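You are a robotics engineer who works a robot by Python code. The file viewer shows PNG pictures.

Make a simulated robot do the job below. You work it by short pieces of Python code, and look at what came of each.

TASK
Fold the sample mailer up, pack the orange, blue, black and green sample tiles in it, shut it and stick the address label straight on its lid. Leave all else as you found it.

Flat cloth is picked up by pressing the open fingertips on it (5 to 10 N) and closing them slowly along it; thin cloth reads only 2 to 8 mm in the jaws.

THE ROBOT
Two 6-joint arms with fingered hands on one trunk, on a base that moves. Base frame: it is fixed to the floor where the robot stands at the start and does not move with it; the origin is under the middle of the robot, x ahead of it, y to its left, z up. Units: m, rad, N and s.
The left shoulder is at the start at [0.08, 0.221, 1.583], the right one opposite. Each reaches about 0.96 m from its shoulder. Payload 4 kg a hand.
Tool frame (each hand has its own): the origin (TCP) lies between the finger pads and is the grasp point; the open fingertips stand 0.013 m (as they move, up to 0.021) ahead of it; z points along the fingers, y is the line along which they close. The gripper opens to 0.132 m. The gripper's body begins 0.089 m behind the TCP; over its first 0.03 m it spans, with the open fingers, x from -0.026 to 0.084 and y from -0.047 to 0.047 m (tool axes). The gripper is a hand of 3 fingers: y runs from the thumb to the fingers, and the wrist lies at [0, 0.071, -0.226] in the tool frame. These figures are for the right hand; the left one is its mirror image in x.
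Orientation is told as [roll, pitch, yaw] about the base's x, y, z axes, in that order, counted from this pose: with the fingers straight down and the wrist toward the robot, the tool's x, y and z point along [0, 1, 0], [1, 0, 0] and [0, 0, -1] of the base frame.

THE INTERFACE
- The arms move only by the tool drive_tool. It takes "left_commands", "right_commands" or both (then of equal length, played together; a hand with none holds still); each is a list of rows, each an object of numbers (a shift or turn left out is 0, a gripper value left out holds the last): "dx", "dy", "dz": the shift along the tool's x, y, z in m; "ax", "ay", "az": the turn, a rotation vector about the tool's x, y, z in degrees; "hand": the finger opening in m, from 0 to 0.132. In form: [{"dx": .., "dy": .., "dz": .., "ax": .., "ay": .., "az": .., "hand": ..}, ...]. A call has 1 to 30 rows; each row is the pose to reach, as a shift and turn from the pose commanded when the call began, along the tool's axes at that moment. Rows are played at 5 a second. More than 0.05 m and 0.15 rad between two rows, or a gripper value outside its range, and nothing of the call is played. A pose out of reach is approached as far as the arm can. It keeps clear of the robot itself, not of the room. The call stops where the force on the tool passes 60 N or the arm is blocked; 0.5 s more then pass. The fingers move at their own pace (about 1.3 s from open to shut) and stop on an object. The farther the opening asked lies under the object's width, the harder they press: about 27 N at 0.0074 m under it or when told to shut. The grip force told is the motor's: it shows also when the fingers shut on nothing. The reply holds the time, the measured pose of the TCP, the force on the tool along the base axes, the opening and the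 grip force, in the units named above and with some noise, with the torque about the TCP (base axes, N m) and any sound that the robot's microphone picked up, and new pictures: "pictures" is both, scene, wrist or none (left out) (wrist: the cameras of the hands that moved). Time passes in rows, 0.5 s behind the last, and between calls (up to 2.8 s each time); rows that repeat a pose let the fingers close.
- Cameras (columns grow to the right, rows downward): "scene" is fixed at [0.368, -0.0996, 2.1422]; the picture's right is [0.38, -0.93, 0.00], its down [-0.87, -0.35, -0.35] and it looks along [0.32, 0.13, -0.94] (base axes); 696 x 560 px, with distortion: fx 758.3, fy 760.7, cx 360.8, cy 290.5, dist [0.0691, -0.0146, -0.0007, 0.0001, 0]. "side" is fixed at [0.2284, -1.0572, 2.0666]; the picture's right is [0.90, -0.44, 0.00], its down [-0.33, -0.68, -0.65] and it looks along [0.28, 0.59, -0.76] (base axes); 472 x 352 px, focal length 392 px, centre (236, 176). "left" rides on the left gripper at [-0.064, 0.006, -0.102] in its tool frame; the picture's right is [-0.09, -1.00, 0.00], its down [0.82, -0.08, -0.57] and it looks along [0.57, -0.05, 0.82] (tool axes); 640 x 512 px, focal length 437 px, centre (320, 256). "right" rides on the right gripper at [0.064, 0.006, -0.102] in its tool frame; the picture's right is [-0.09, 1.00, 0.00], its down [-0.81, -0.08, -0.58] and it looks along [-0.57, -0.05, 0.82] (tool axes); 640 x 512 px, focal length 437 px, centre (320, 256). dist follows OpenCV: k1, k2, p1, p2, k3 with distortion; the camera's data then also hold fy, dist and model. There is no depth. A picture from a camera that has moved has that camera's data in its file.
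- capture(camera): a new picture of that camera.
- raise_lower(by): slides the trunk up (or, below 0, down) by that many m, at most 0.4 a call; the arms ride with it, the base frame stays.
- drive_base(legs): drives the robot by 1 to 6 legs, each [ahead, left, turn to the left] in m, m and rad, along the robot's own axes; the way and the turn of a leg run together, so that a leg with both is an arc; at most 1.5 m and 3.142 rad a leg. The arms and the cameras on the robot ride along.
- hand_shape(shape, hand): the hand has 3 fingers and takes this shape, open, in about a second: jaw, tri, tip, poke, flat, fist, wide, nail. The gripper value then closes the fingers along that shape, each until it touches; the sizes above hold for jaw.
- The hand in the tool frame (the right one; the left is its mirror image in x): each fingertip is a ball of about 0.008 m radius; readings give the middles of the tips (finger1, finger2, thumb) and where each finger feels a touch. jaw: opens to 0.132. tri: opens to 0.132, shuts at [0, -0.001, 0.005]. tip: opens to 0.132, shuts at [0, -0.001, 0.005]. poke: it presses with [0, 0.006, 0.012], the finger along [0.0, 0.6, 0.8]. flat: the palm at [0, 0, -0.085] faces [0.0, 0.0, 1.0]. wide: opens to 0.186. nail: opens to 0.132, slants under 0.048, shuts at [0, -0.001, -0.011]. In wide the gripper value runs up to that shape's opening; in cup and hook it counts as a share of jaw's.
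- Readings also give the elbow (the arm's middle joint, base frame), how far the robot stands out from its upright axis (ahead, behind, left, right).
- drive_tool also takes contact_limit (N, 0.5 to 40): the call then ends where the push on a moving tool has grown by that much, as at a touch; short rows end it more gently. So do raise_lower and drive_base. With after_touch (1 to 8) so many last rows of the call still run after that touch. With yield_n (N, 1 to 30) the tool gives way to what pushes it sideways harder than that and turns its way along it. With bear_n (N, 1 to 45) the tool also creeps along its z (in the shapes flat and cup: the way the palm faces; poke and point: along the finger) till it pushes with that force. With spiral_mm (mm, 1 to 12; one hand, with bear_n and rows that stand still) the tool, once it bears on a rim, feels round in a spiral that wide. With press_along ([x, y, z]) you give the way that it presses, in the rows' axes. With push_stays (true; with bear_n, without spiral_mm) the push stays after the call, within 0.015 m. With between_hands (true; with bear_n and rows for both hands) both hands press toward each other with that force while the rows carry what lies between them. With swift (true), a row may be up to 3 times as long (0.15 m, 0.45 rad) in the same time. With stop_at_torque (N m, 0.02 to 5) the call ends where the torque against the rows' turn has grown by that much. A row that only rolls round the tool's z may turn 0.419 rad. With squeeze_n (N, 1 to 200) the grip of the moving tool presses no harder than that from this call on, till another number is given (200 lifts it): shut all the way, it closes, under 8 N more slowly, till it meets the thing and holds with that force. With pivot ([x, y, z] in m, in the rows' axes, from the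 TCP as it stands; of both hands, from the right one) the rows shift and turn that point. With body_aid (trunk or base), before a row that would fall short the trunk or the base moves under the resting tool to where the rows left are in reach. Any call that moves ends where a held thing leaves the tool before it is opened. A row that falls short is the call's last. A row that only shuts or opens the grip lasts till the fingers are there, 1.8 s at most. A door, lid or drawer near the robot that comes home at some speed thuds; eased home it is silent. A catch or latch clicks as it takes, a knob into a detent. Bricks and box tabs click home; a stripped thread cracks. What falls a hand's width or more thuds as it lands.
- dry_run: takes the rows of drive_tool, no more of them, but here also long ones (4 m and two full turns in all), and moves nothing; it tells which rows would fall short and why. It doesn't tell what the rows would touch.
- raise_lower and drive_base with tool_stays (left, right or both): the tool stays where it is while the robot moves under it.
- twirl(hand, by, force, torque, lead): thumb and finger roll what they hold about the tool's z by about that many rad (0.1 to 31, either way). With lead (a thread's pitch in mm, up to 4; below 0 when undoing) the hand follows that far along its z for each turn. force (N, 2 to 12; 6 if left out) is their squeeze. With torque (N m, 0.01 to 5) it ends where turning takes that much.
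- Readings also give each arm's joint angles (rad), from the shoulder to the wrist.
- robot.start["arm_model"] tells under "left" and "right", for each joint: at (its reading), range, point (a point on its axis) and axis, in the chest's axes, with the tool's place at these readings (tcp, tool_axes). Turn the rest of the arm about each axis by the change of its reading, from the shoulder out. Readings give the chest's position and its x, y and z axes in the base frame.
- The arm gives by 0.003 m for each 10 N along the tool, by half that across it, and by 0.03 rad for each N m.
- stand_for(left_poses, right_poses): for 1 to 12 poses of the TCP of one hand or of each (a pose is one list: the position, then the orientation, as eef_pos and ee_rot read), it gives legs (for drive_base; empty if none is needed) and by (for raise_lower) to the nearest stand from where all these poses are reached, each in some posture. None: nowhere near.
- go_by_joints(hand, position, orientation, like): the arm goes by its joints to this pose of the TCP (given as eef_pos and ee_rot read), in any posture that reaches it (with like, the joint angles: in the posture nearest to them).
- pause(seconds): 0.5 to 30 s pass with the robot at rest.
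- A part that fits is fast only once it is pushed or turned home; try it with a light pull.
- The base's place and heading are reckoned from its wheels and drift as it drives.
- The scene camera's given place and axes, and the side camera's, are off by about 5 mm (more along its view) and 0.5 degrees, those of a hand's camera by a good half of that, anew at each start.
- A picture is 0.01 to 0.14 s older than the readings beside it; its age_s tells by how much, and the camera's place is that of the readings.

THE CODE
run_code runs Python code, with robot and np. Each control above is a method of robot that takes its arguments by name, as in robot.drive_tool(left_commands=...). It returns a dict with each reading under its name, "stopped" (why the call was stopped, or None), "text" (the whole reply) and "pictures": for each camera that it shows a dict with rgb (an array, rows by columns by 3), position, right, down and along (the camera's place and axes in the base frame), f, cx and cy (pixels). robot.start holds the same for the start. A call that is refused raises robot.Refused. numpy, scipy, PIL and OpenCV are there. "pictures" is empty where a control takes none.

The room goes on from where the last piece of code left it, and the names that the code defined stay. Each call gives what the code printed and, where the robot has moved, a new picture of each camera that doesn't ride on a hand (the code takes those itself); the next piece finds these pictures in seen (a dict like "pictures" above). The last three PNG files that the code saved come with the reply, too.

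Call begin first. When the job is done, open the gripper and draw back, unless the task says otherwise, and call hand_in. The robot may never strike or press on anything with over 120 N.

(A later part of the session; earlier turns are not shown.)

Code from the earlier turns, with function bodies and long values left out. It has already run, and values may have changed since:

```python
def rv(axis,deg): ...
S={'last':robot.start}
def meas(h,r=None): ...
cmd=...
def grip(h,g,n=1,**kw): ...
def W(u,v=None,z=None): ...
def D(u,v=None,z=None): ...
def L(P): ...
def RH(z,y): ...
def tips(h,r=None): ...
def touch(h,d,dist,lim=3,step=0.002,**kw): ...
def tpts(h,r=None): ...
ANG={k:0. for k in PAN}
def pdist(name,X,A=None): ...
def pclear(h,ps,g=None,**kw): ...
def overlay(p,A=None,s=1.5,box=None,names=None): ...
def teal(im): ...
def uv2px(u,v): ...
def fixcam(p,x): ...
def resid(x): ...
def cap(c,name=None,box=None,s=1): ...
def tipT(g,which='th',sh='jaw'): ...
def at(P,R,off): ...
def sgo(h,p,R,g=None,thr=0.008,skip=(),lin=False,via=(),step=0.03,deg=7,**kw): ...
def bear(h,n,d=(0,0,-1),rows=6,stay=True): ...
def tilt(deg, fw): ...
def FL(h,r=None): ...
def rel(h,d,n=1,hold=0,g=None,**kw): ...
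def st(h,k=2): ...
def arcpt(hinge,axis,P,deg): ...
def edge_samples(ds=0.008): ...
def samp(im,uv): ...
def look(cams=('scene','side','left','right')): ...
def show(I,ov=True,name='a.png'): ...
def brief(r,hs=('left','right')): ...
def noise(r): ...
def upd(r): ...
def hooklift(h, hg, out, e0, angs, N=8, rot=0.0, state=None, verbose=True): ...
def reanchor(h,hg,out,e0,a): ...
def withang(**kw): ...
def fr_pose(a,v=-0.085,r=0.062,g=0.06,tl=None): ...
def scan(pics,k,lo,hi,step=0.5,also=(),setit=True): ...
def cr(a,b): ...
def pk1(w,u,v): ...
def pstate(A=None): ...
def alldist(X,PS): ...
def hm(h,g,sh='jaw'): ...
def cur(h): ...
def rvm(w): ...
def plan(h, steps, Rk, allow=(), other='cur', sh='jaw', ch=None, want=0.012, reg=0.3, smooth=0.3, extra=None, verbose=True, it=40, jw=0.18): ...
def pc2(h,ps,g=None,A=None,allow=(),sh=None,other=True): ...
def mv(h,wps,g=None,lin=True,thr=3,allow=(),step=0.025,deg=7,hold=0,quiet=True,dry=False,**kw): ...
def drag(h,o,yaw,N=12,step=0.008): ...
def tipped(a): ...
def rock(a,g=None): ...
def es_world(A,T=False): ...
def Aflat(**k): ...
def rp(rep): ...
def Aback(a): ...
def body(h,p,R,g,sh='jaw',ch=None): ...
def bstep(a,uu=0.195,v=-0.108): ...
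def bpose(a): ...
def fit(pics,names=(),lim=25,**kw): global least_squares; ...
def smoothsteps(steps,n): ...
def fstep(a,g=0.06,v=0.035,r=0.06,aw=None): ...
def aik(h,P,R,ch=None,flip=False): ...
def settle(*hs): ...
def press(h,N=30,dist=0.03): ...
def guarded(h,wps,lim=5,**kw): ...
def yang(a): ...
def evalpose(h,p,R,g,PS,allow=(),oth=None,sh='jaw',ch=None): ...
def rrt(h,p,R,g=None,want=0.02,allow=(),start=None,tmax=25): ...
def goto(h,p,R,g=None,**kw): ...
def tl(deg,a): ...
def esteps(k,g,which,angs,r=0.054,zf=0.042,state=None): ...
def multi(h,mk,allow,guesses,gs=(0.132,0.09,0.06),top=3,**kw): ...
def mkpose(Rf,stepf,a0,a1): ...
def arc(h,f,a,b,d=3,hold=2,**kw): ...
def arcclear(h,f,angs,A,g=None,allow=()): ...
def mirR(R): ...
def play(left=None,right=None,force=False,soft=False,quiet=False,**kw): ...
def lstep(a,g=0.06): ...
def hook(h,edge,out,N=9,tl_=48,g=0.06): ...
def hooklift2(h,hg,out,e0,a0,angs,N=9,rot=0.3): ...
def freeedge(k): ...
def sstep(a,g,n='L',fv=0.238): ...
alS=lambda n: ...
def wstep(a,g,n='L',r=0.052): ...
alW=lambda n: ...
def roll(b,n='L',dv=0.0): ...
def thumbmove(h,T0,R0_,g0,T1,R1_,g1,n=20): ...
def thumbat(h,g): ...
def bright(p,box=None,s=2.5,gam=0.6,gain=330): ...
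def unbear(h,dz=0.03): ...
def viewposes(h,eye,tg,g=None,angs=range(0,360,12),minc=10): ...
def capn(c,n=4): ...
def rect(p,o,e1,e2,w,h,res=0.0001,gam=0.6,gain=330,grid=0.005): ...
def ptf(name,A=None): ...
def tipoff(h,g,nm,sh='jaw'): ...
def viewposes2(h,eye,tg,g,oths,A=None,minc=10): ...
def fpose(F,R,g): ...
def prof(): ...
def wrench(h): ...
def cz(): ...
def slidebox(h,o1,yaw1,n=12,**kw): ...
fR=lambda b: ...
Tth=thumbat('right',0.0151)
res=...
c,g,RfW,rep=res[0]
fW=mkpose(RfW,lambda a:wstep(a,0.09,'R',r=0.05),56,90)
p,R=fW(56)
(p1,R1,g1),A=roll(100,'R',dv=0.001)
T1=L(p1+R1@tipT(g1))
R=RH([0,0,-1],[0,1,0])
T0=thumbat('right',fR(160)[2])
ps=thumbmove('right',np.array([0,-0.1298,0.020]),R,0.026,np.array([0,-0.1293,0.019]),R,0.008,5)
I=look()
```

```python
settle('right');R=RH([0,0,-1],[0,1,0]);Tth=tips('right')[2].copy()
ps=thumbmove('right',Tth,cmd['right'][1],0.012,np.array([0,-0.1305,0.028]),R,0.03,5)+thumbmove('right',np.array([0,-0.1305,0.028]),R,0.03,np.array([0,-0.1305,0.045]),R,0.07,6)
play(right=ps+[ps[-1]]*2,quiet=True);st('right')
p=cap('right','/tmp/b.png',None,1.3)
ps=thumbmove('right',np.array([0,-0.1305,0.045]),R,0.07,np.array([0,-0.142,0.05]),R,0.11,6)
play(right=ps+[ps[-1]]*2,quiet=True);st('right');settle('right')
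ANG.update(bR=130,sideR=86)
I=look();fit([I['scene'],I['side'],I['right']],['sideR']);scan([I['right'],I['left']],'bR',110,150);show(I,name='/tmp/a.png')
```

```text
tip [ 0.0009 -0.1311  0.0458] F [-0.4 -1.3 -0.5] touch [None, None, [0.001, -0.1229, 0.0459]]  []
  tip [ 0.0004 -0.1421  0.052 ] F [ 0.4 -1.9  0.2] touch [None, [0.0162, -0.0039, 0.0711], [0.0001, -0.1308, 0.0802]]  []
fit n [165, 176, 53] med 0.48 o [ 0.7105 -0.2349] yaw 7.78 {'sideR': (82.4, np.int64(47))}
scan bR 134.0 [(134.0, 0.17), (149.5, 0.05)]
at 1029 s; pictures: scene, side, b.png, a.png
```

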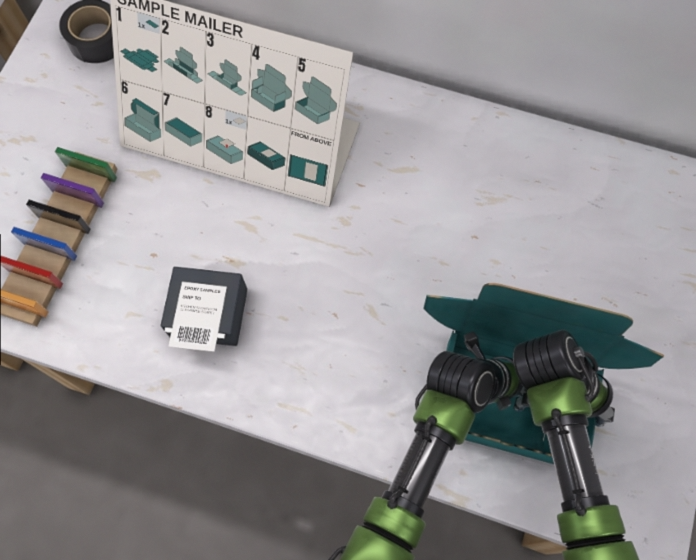

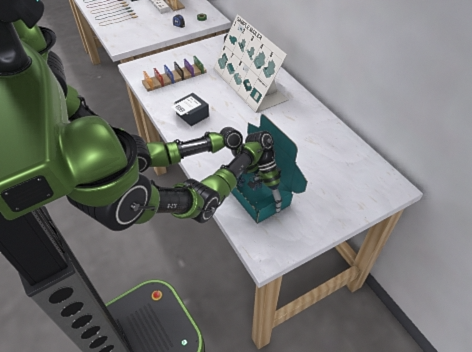

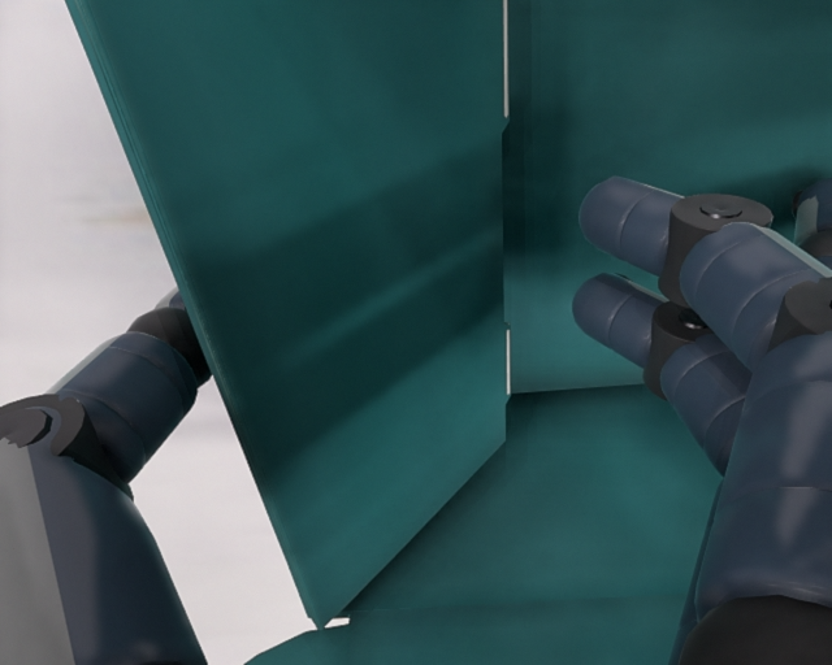

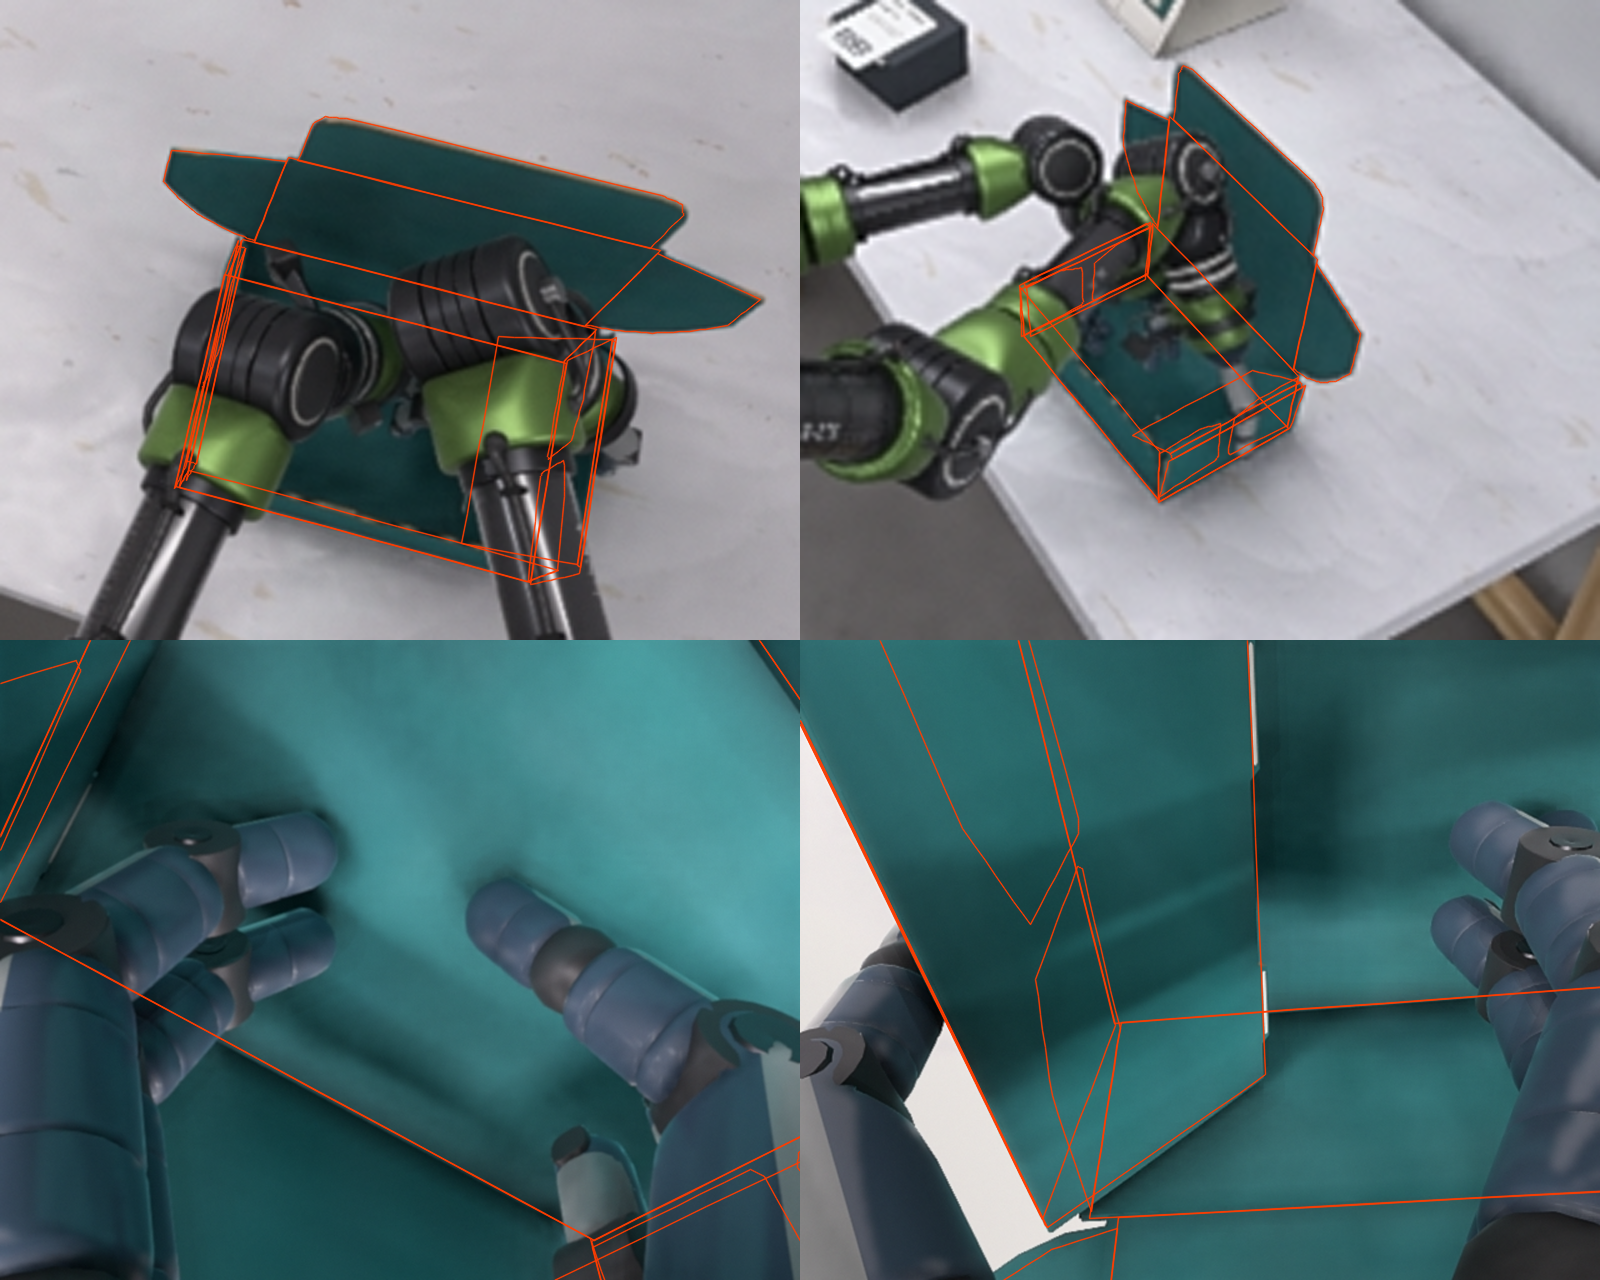

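```python
rel('right',[0,-0.012,0.005],3,1);st('right');rel('right',[0,-0.008,0.025],3,1);st('right');rel('right',[0,0,0.045],3,1);settle('right')
I=look();ANG.update(sideR=76);fit([I['scene'],I['side'],I['right']],['sideR']);scan([I['right']],'bR',110,150);show(I,name='/tmp/a.png')
```

```text
tip [ 0.0009 -0.1513  0.0582] F [-0.5 -0.3 -0.1] touch [None, None, None]  []
  tip [ 0.0001 -0.1597  0.0809] F [0.2 0.5 0.4] touch [None, None, None]  []
fit n [150, 165, 41] med 0.49 o [ 0.7104 -0.2353] yaw 7.66 {'sideR': (81.8, np.int64(47))}
scan bR 134.0 [(134.0, 0.11)]
at 1032 s; pictures: scene, side, a.png
```

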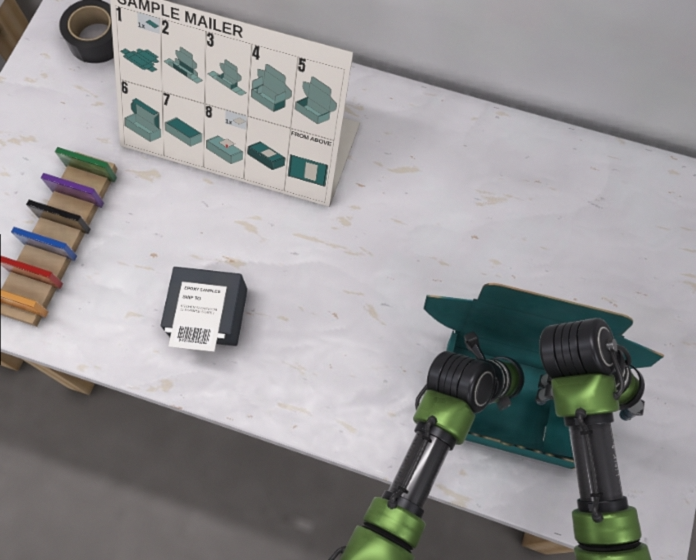

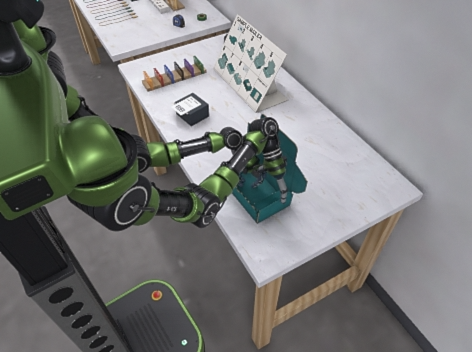

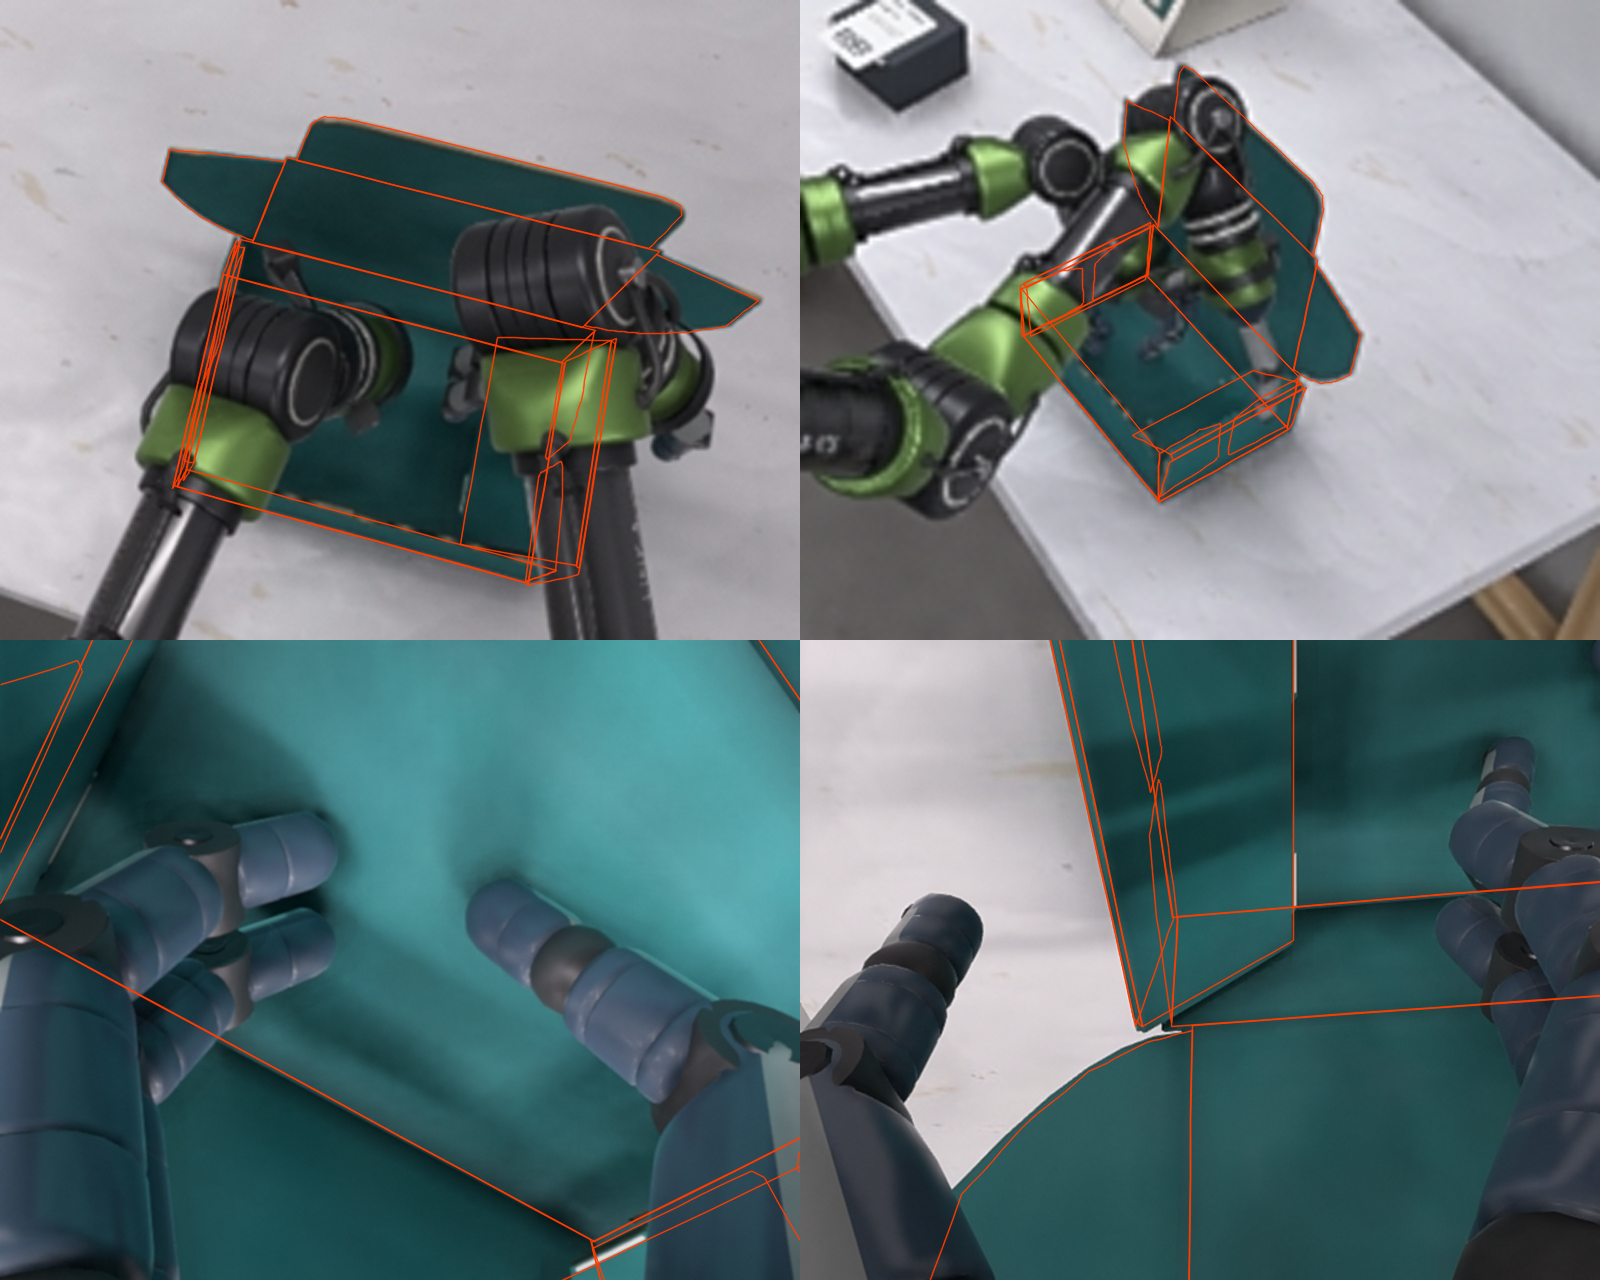

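```python
RPR=RH([1,0,-1],[0,-1,0]);WRr=[(('sideR','inR','topR','efR','ebR'),None,0.05)]
p0=fpose(np.array([0.03,-0.146,0.060]),RPR,0.07)[0]
print(evalpose('right',p0,RPR,0.07,pstate(),(),body('left',*cur('left'))[:2])[1::2])
goto('right',p0+[0,0,0.06],RPR,0.07)
mv('right',[(p0,RPR)],step=0.015);settle('right');st('right')
ps=[fpose(np.array([0.03,-v,z]),RPR,g) for g,z,v in [(0.065,0.060,0.141),(0.06,0.059,0.137),(0.055,0.058,0.134),(0.05,0.056,0.132),(0.042,0.054,0.1315),(0.035,0.051,0.1315),(0.028,0.046,0.1315),(0.022,0.042,0.1315),(0.018,0.037,0.1315)]]
play(right=ps+[ps[-1]],quiet=True);st('right');print(tips('right'),S['last']['right_finger_gap'],L(meas('right')[0]),L(cmd['right'][0]),wrench('right'))
cap('right','/tmp/a.png',None,1.5)
```

```text
((7.9, 'sideR', 'f1tip'), array([1.7513, 1.2196, 0.6013, 1.0422, 2.0743, 1.1003, 1.8603]))
  tip [ 0.031  -0.0571  0.0603] F [-0.3  0.1  0.2] touch [None, None, None]  []
  tip [ 0.0275 -0.106   0.0443] F [ 0.8 -1.7  4.6] touch [[0.037, -0.1223, 0.0503], [0.0213, -0.1232, 0.0344], [0.0286, -0.1123, 0.0442]]  []
[[ 0.0379 -0.1301  0.0507]
 [ 0.0207 -0.1302  0.0346]
 [ 0.0275 -0.106   0.0443]] 0.0186 [ 0.0276 -0.1157  0.0447] [ 0.0265 -0.1145  0.0405] (array([-0.3, -0.2,  1.2]), array([-0.0271,  0.0238,  0.    ]))
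at 1060 s; pictures: scene, side, a.png
```

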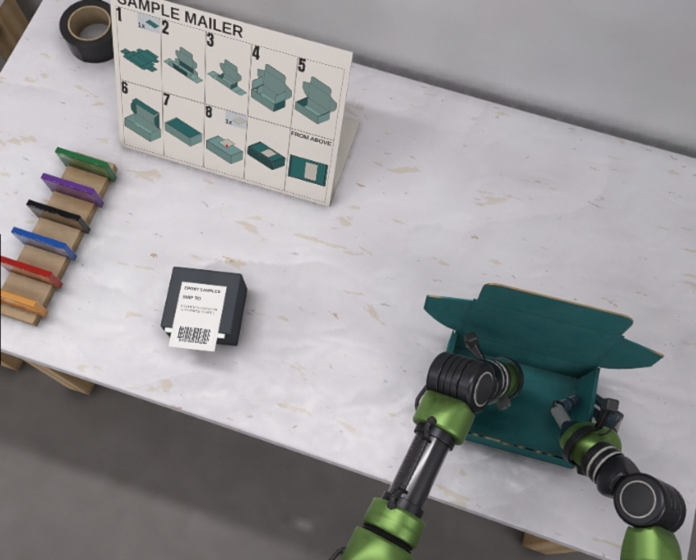

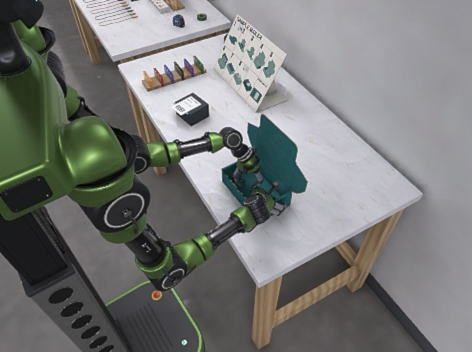

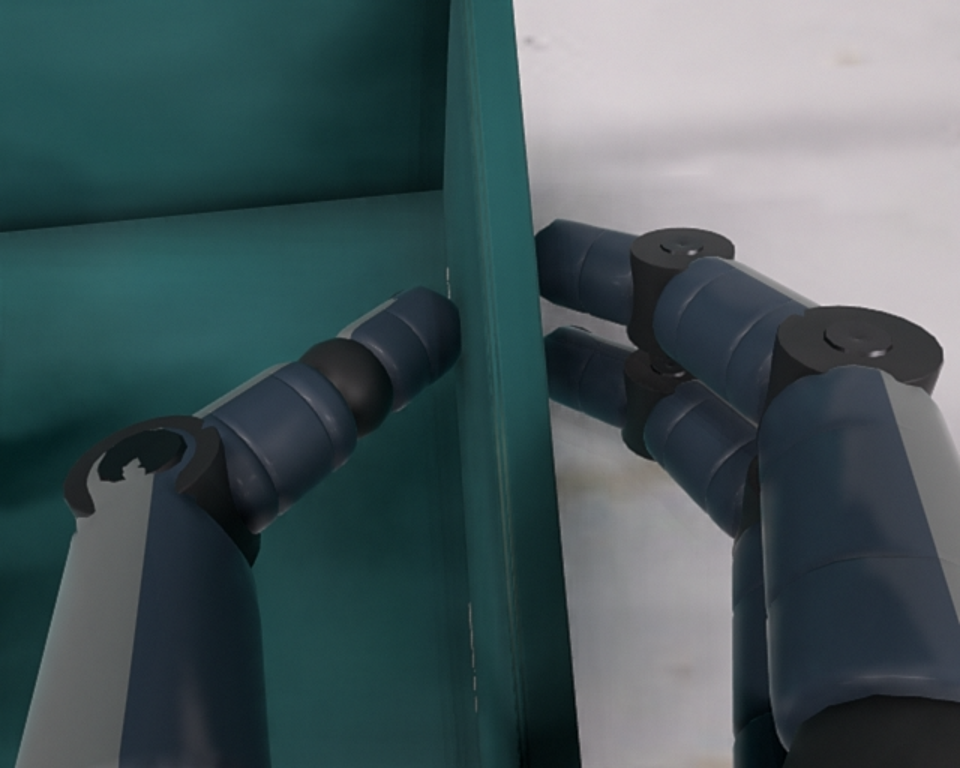

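```python
RPR2=rv(D(1,0,0),5)@RPR
settle('right');F0=np.array([0.03,-0.1305,0.042])
play(right=[fpose(F0,RPR,0.024)]*2,quiet=True);settle('right')
play(right=[fpose(F0,rv(D(1,0,0),t)@RPR,0.024) for t in (2,4,5,5)],quiet=True);st('right');print(tips('right'))
r=touch('right',[0,0,-1],0.022,lim=6,quiet=True);st('right');print(tips('right'),L(meas('right')[0]),S['last']['right_finger_gap'])
rel('right',[0,0,-0.002],1,1);F,T=wrench('right');print(F,T.round(3),'du',round(-T[1]/F[2],3),'dv',round(T[0]/F[2],3))
cap('right','/tmp/a.png',None,1.5)
```

```text
tip [ 0.0274 -0.0917  0.0474] F [-0.  -0.9  0.4] touch [[0.0368, -0.1232, 0.0501], [0.0215, -0.1229, 0.0335], [0.0275, -0.0988, 0.0432]]  []
[[ 0.0378 -0.1299  0.0506]
 [ 0.0199 -0.1297  0.0329]
 [ 0.0274 -0.0917  0.0474]]
  tip [ 0.0285 -0.0911  0.032 ] F [-0.6  0.2  2.3] touch [[0.0383, -0.1235, 0.0353], [0.022, -0.1231, 0.0195], [0.0292, -0.0986, 0.0309]] stopped in row 11 (right hand): the force on the tool changed by as much as was asked; the commanded pose now lies on the row's line, as far along as the tool got []
[[ 0.0387 -0.1308  0.0354]
 [ 0.022  -0.1298  0.0181]
 [ 0.0285 -0.0911  0.032 ]] [ 0.0261 -0.1113  0.0332] 0.0238
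[-0.1 -0.6  5.4] [-0.025  0.336 -0.01 ] du -0.062 dv -0.005
at 1068 s; pictures: scene, side, a.png
```

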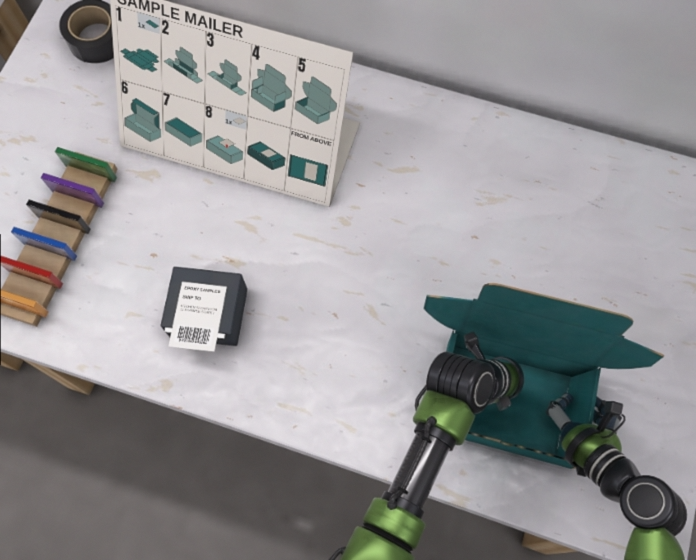

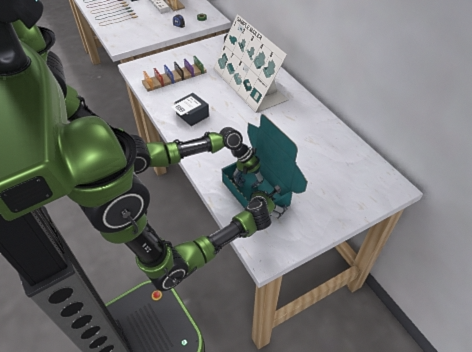

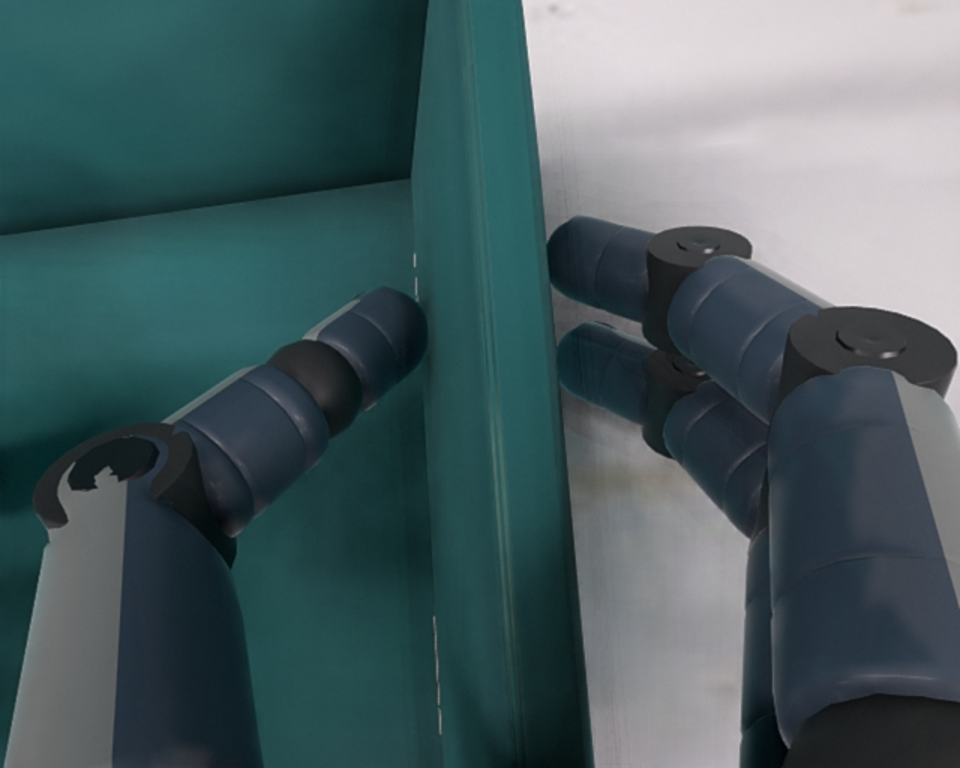

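```python
rel('right',[0,0,0.003],1,1);settle('right');p,R=cmd['right'];z0=L(p)[2]
R3=rv(D(1,0,0),3)@RPR
ps=[(W(0.027,-0.1113-0.0037*t,z0),rv(D(1,0,0),5-2*t)@RPR,0.024-0.007*t) for t in (0.25,0.5,0.75,1,1,1)]
play(right=ps,quiet=True);settle('right');st('right');print(S['last']['right_finger_gap'],S['last']['right_grip_force'],L(cmd['right'][0]))
for i in range(9):
    r=rel('right',[0,0,-0.003],2,1,soft=True);F,T=wrench('right');print(F,T.round(2),L(meas('right')[0]).round(4),tips('right')[1][2].round(4),S['last']['right_finger_gap'],FL('left'))
    if T[1]>26*0.066 or F[2]>34 or r['bad'] or tips('right')[1][2]<0.0105: break
cap('right','/tmp/a.png',None,1.5)
```

```text
tip [ 0.0302 -0.0997  0.0333] F [ 0.4 -0.8 -0.1] touch [[0.039, -0.1234, 0.0384], [0.0228, -0.1234, 0.0213], [0.0296, -0.108, 0.0324]]  []
0.0177 6.1 [ 0.0276 -0.1149  0.0343]
[-0.3 -0.8  2.9] [ 0.02  0.18 -0.01] [ 0.0259 -0.1146  0.0325] 0.0198 0.0172 [-3.8  3.5 29.8]
[-0.7 -1.2  8.3] [-0.02  0.52  0.02] [ 0.025  -0.1148  0.0297] 0.0171 0.0171 [-2.9  3.2 29.2]
[-0.7 -1.6 12. ] [0.02 0.79 0.05] [ 0.0242 -0.1143  0.0295] 0.0169 0.0171 [-2.3  3.6 28.4]
[-2.4 -1.9 16.5] [-0.03  1.09  0.02] [ 0.0251 -0.1143  0.0294] 0.0169 0.0171 [-1.6  4.1 29. ]
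  right L [ 0.0254 -0.1148  0.0275] F [-2.2  0.1  5.5] gap 0.0182 g 0.0 q [-0.08  0.08  1.42  0.9  -0.9   1.06]
   | stopped in row 3 (right hand): the held thing left the tool; the commanded pose is now the measured one
[-2.  -0.7  5.4] [-0.01  0.34  0.04] [ 0.0255 -0.1147  0.0279] 0.0155 0.0182 [-3.4  3.8 30.1]
at 1079 s; pictures: scene, side, a.png
```

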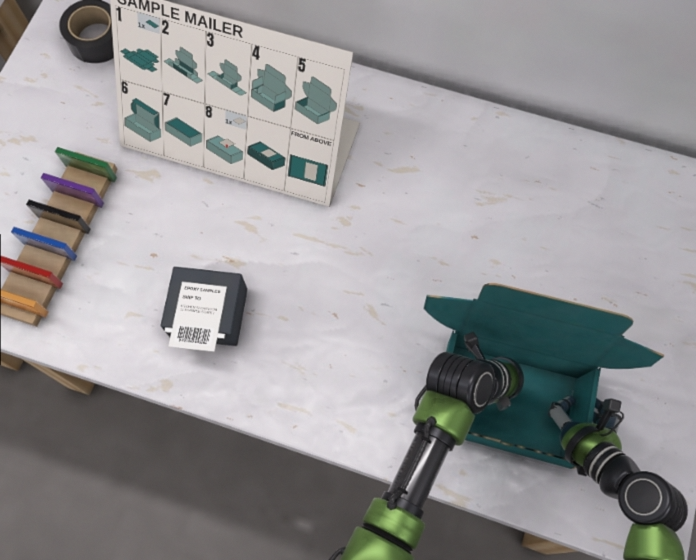

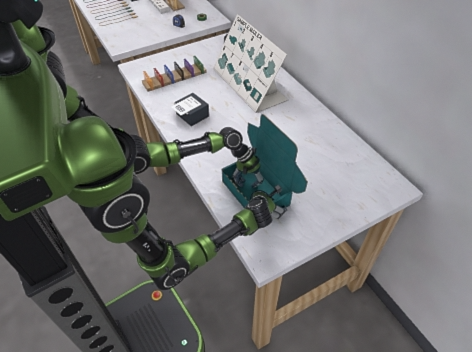

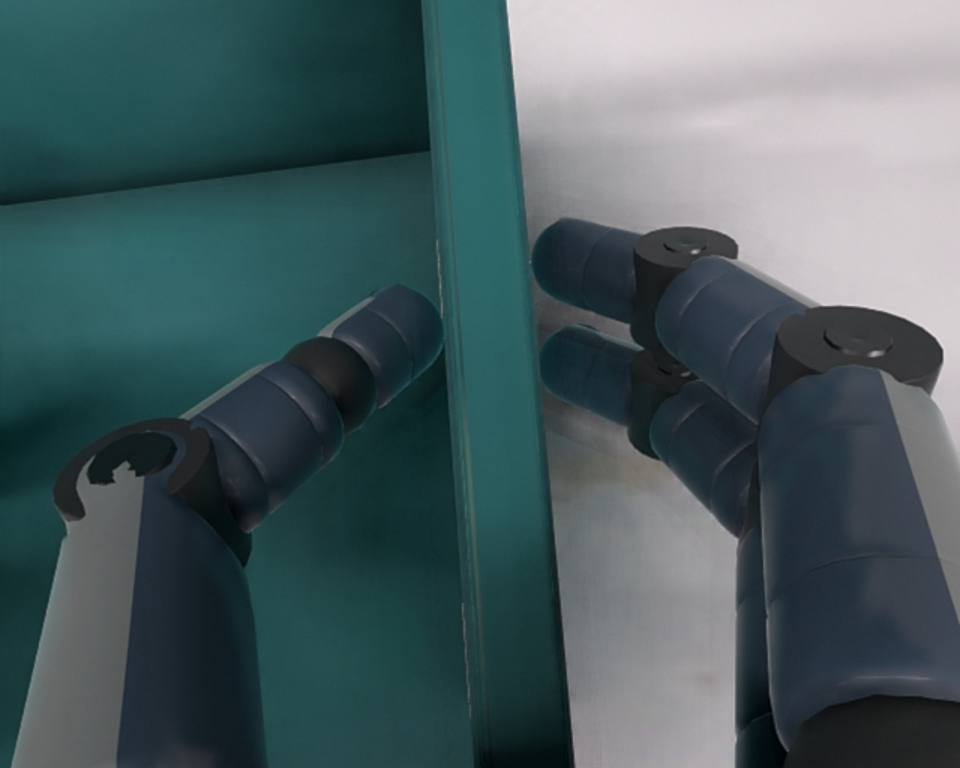

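```python
for i in range(7):
    r=rel('right',[0,0,-0.003],2,1,soft=True);F,T=wrench('right');print(F,T.round(2),L(meas('right')[0]).round(4),tips('right')[1][2].round(4),S['last']['right_finger_gap'])
    if T[1]>22*0.066 or F[2]>30 or r['bad'] or tips('right')[1][2]<0.011: break
p,R=cmd['right']
r=play(right=[(p+D(0,-0.001*k,0),R,g) for k,g in ((1,0.014),(2,0.011),(3,0.007),(3,0.0),(3,0.0),(3,0.0))],soft=True,force=True);F,T=wrench('right');print(F,T.round(2),L(meas('right')[0]).round(4),S['last']['right_finger_gap']);st('right')
cap('right','/tmp/a.png',None,1.5)
```

```text
[-2.4 -0.8  9.9] [-0.01  0.63 -0.03] [ 0.0255 -0.115   0.0271] 0.0135 0.017
[-3.1 -0.2 13.8] [-0.09  0.88  0.  ] [ 0.0249 -0.1154  0.0248] 0.0125 0.0176
[-4.3  0.1 19.1] [-0.07  1.13 -0.06] [ 0.0248 -0.1139  0.0245] 0.0118 0.0174
[-4.4 -0.3 23. ] [-0.07  1.45 -0.03] [ 0.0236 -0.116   0.023 ] 0.0103 0.0174
  right L [ 0.0262 -0.1159  0.0231] F [-3.7  2.4 23.1] gap 0.0158 g 27.3 q [-0.07  0.09  1.4   0.88 -0.91  1.08]
[-3.7  2.3 23.1] [-0.15  1.71 -0.11] [ 0.0263 -0.116   0.0231] 0.0157
  tip [ 0.0278 -0.1042  0.022 ] F [-3.7  2.3 23.1] touch [[0.0371, -0.1235, 0.0271], [0.0203, -0.1237, 0.0119], [0.0283, -0.1094, 0.0228]]  []
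at 1086 s; pictures: scene, side, a.png
```

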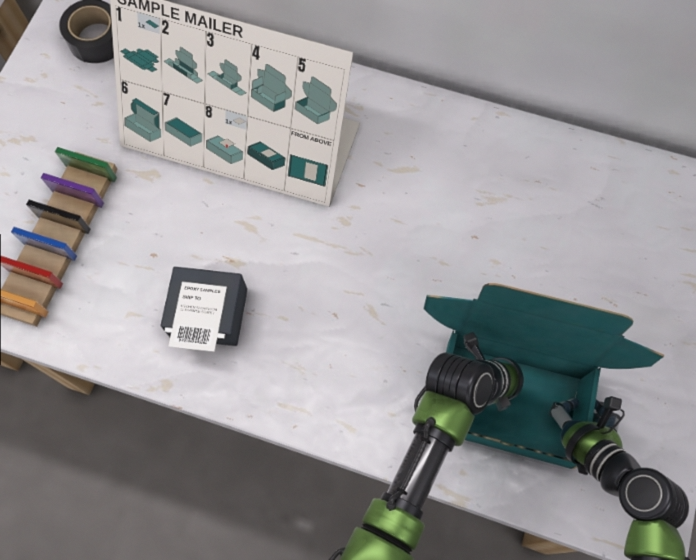

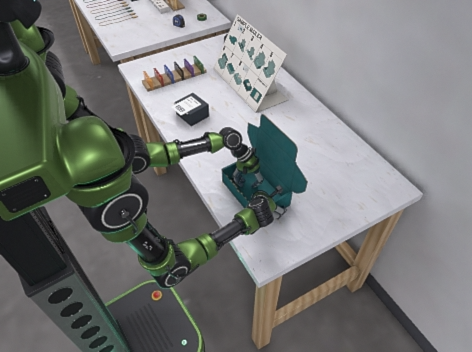

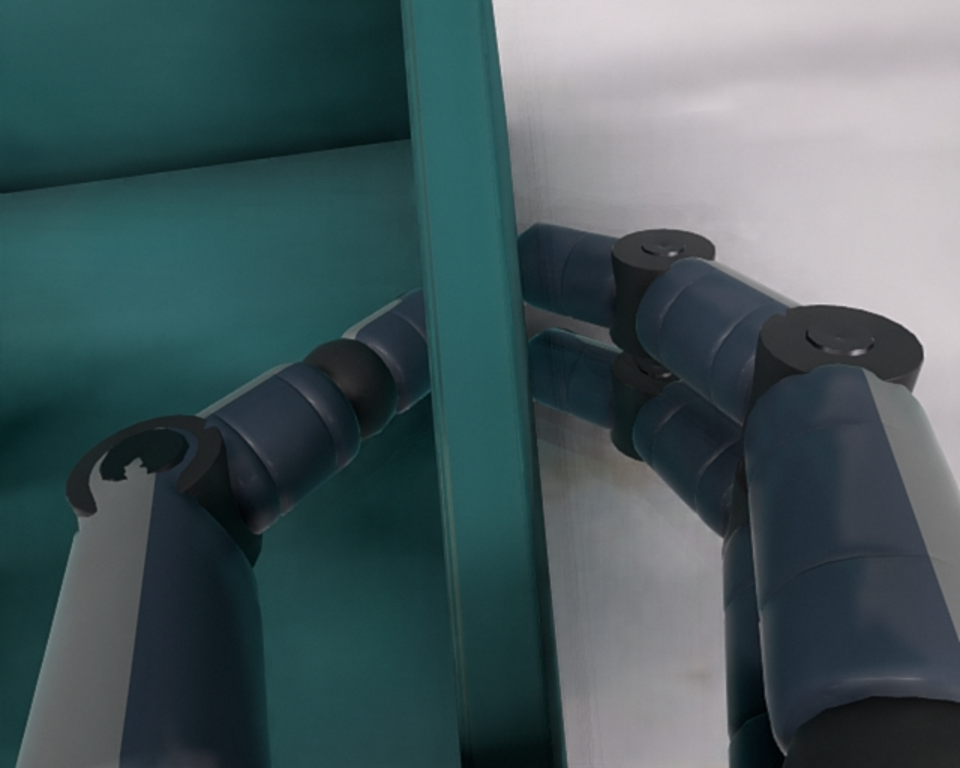

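```python
for i in range(5):
    r=rel('right',[0,0,0.003],2,1,soft=True);F,T=wrench('right');print(F,T.round(2),L(meas('right')[0]).round(4),S['last']['right_finger_gap'],[t[1] for t in tpts('right') if t is not None])
    if F[2]<3: break
cap('right','/tmp/a.png',None,1.5)
```

```text
[-2.  -0.4 14.1] [-0.13  1.47 -0.12] [ 0.0252 -0.1165  0.0239] 0.0142 [np.float64(-0.1223), np.float64(-0.1232), np.float64(-0.1134)]
[ 0.1 -0.9  9.5] [-0.12  1.36 -0.11] [ 0.0251 -0.1165  0.0241] 0.0134 [np.float64(-0.1232), np.float64(-0.1238), np.float64(-0.1133)]
[ 1.1 -0.3  3.6] [-0.12  1.2  -0.1 ] [ 0.0249 -0.1166  0.0243] 0.0133 [np.float64(-0.1232), np.float64(-0.123), np.float64(-0.1139)]
[ 0.2  0.1 -4.1] [-0.11  1.02 -0.11] [ 0.0253 -0.1169  0.0229] 0.0135 [np.float64(-0.1229), np.float64(-0.1228), np.float64(-0.1143)]
at 1091 s; pictures: scene, side, a.png
```

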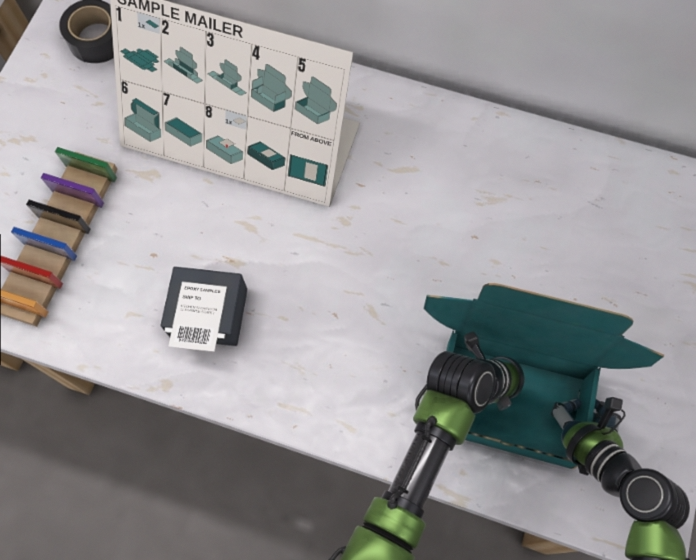

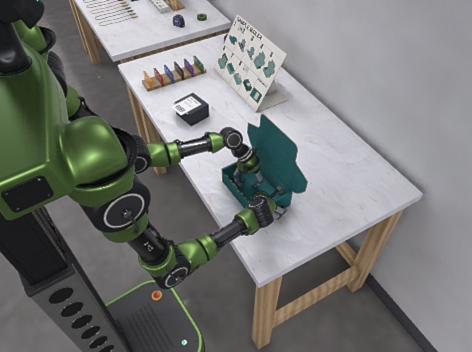

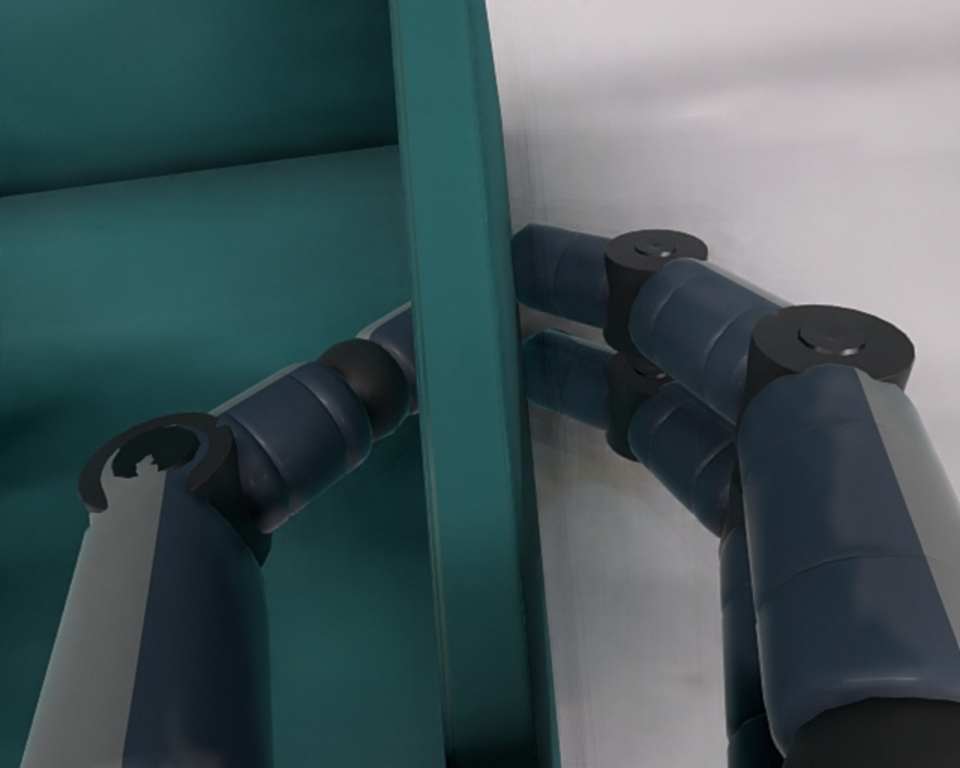

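```python
r=grip('right',0.016,3,soft=True);settle('right');st('right')
rel('right',[0,-0.001,0.004],2,1);settle('right')
r=grip('right',0.0,3,soft=True);st('right');settle('right')
r=grip('right',0.03,3,soft=True);st('right');settle('right')
rel('right',[0,0,0.012],2,1);st('right')
cap('right','/tmp/a.png',None,1.5)
```

```text
right L [ 0.0251 -0.1182  0.0231] F [ 0.   0.1 -0.2] gap 0.0163 g 0.0 q [-0.07  0.09  1.41  0.88 -0.92  1.08]
  tip [ 0.0255 -0.1063  0.0226] F [ 1.1 -0.   1.9] touch [[0.0358, -0.1238, 0.0264], [0.0183, -0.1238, 0.0118], [0.0254, -0.1142, 0.0218]]  []
  right L [ 0.0287 -0.1174  0.0277] F [ 0.5  0.9 -0. ] gap 0.0142 g 27.2 q [-0.07  0.07  1.43  0.9  -0.89  1.04]
  tip [ 0.0297 -0.1073  0.0277] F [ 0.5  0.9 -0. ] touch [[0.0388, -0.1227, 0.0323], [0.0219, -0.1231, 0.0165], [0.0295, -0.1137, 0.0269]]  []
  right L [ 0.0253 -0.12    0.0301] F [-0.   0.3 -1.3] gap 0.0303 g 0.0 q [-0.07  0.07  1.43  0.9  -0.89  1.04]
  tip [ 0.0279 -0.0969  0.028 ] F [-0.   0.3 -1.3] touch [None, None, None]  []
  tip [ 0.0285 -0.0961  0.0386] F [ 0.2  0.5 -0.5] touch [None, None, None]  []
at 1099 s; pictures: scene, side, a.png
```

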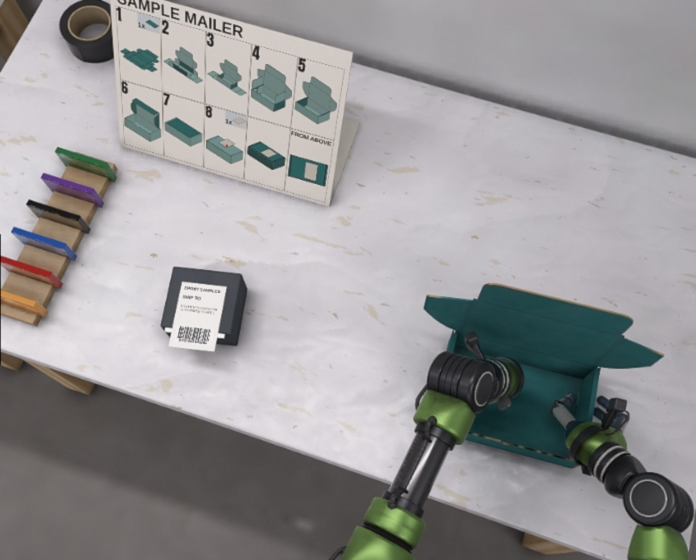

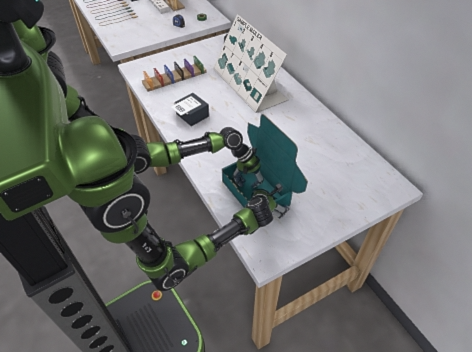

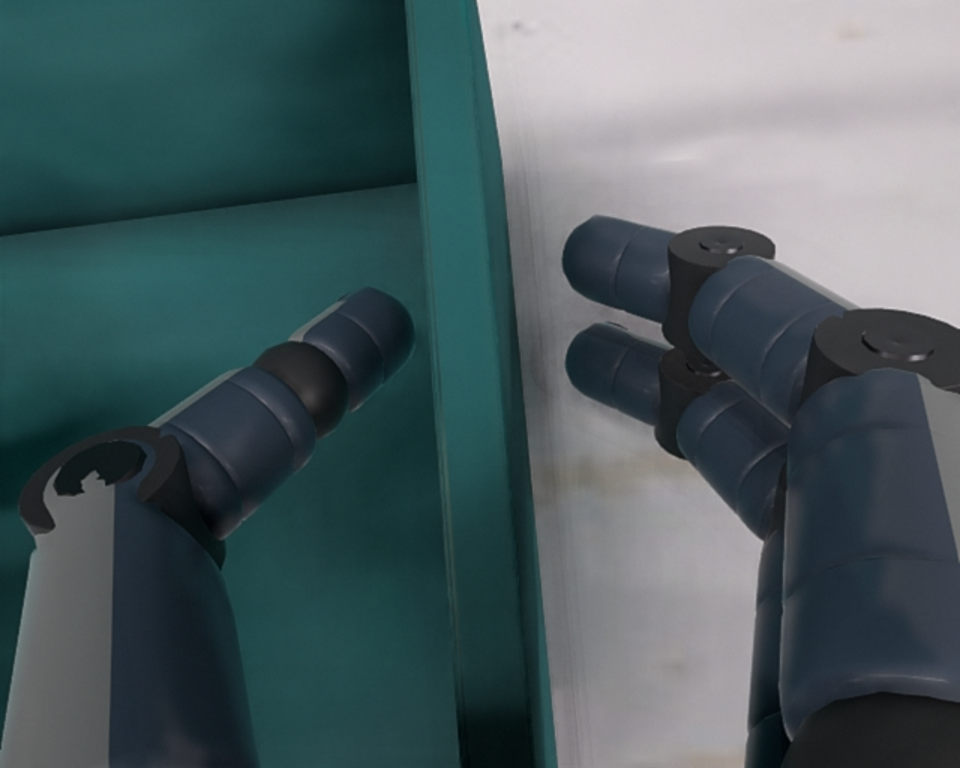

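```python
ANG.update(bR=180,sideR=90,shR=0.43)
settle('right');rel('right',[0,0,0.07],3,1);settle('right')
RVR=RH([0,0,-1],[0,-1,0])
goto('right',W(-0.022,-0.1165,0.125),RVR,0.0);settle('right')
mv('right',[(W(-0.022,-0.1165,0.103),RVR)],allow=WRr,hold=1);print(tips('right'))
r=touch('right',[0,0,-1],0.02,lim=3,quiet=True);st('right');print(tips('right'))
for i in range(8):
    r=rel('right',[0,0,-0.003],2,1,soft=True);F,T=wrench('right');print(F,L(meas('right')[0]).round(4))
    if F[2]>30 or r['bad']: break
cap('right','/tmp/a.png',None,1.5)
```

```text
[[-0.0113 -0.1188  0.1004]
 [-0.0347 -0.1175  0.1007]
 [-0.023  -0.1175  0.1034]]
  tip [-0.0215 -0.1156  0.0923] F [-0.4  0.3 -0.4] touch [None, None, None] stopped in row 7 (right hand): the force on the tool changed by as much as was asked; the commanded pose now lies on the row's line, as far along as the tool got []
[[-0.0098 -0.117   0.0893]
 [-0.0332 -0.1157  0.0896]
 [-0.0215 -0.1156  0.0923]]
[-2.1  0.7  5.3] [-0.0209 -0.1152  0.0946]
   SOUND heard: click, click
[-1.1 -0.6  9.6] [-0.0215 -0.1148  0.0929]
[-1.7 -0.4 12.9] [-0.0215 -0.1144  0.0928]
[-2.5 -1.2 18.6] [-0.0195 -0.1143  0.0921]
[-1.6  1.2 20.9] [-0.0207 -0.1149  0.0903]
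[-1.5  0.2 25.8] [-0.0205 -0.1148  0.0892]
[-4.1  0.1 30.2] [-0.0204 -0.1143  0.0887]
at 1120 s; pictures: scene, side, a.png
```

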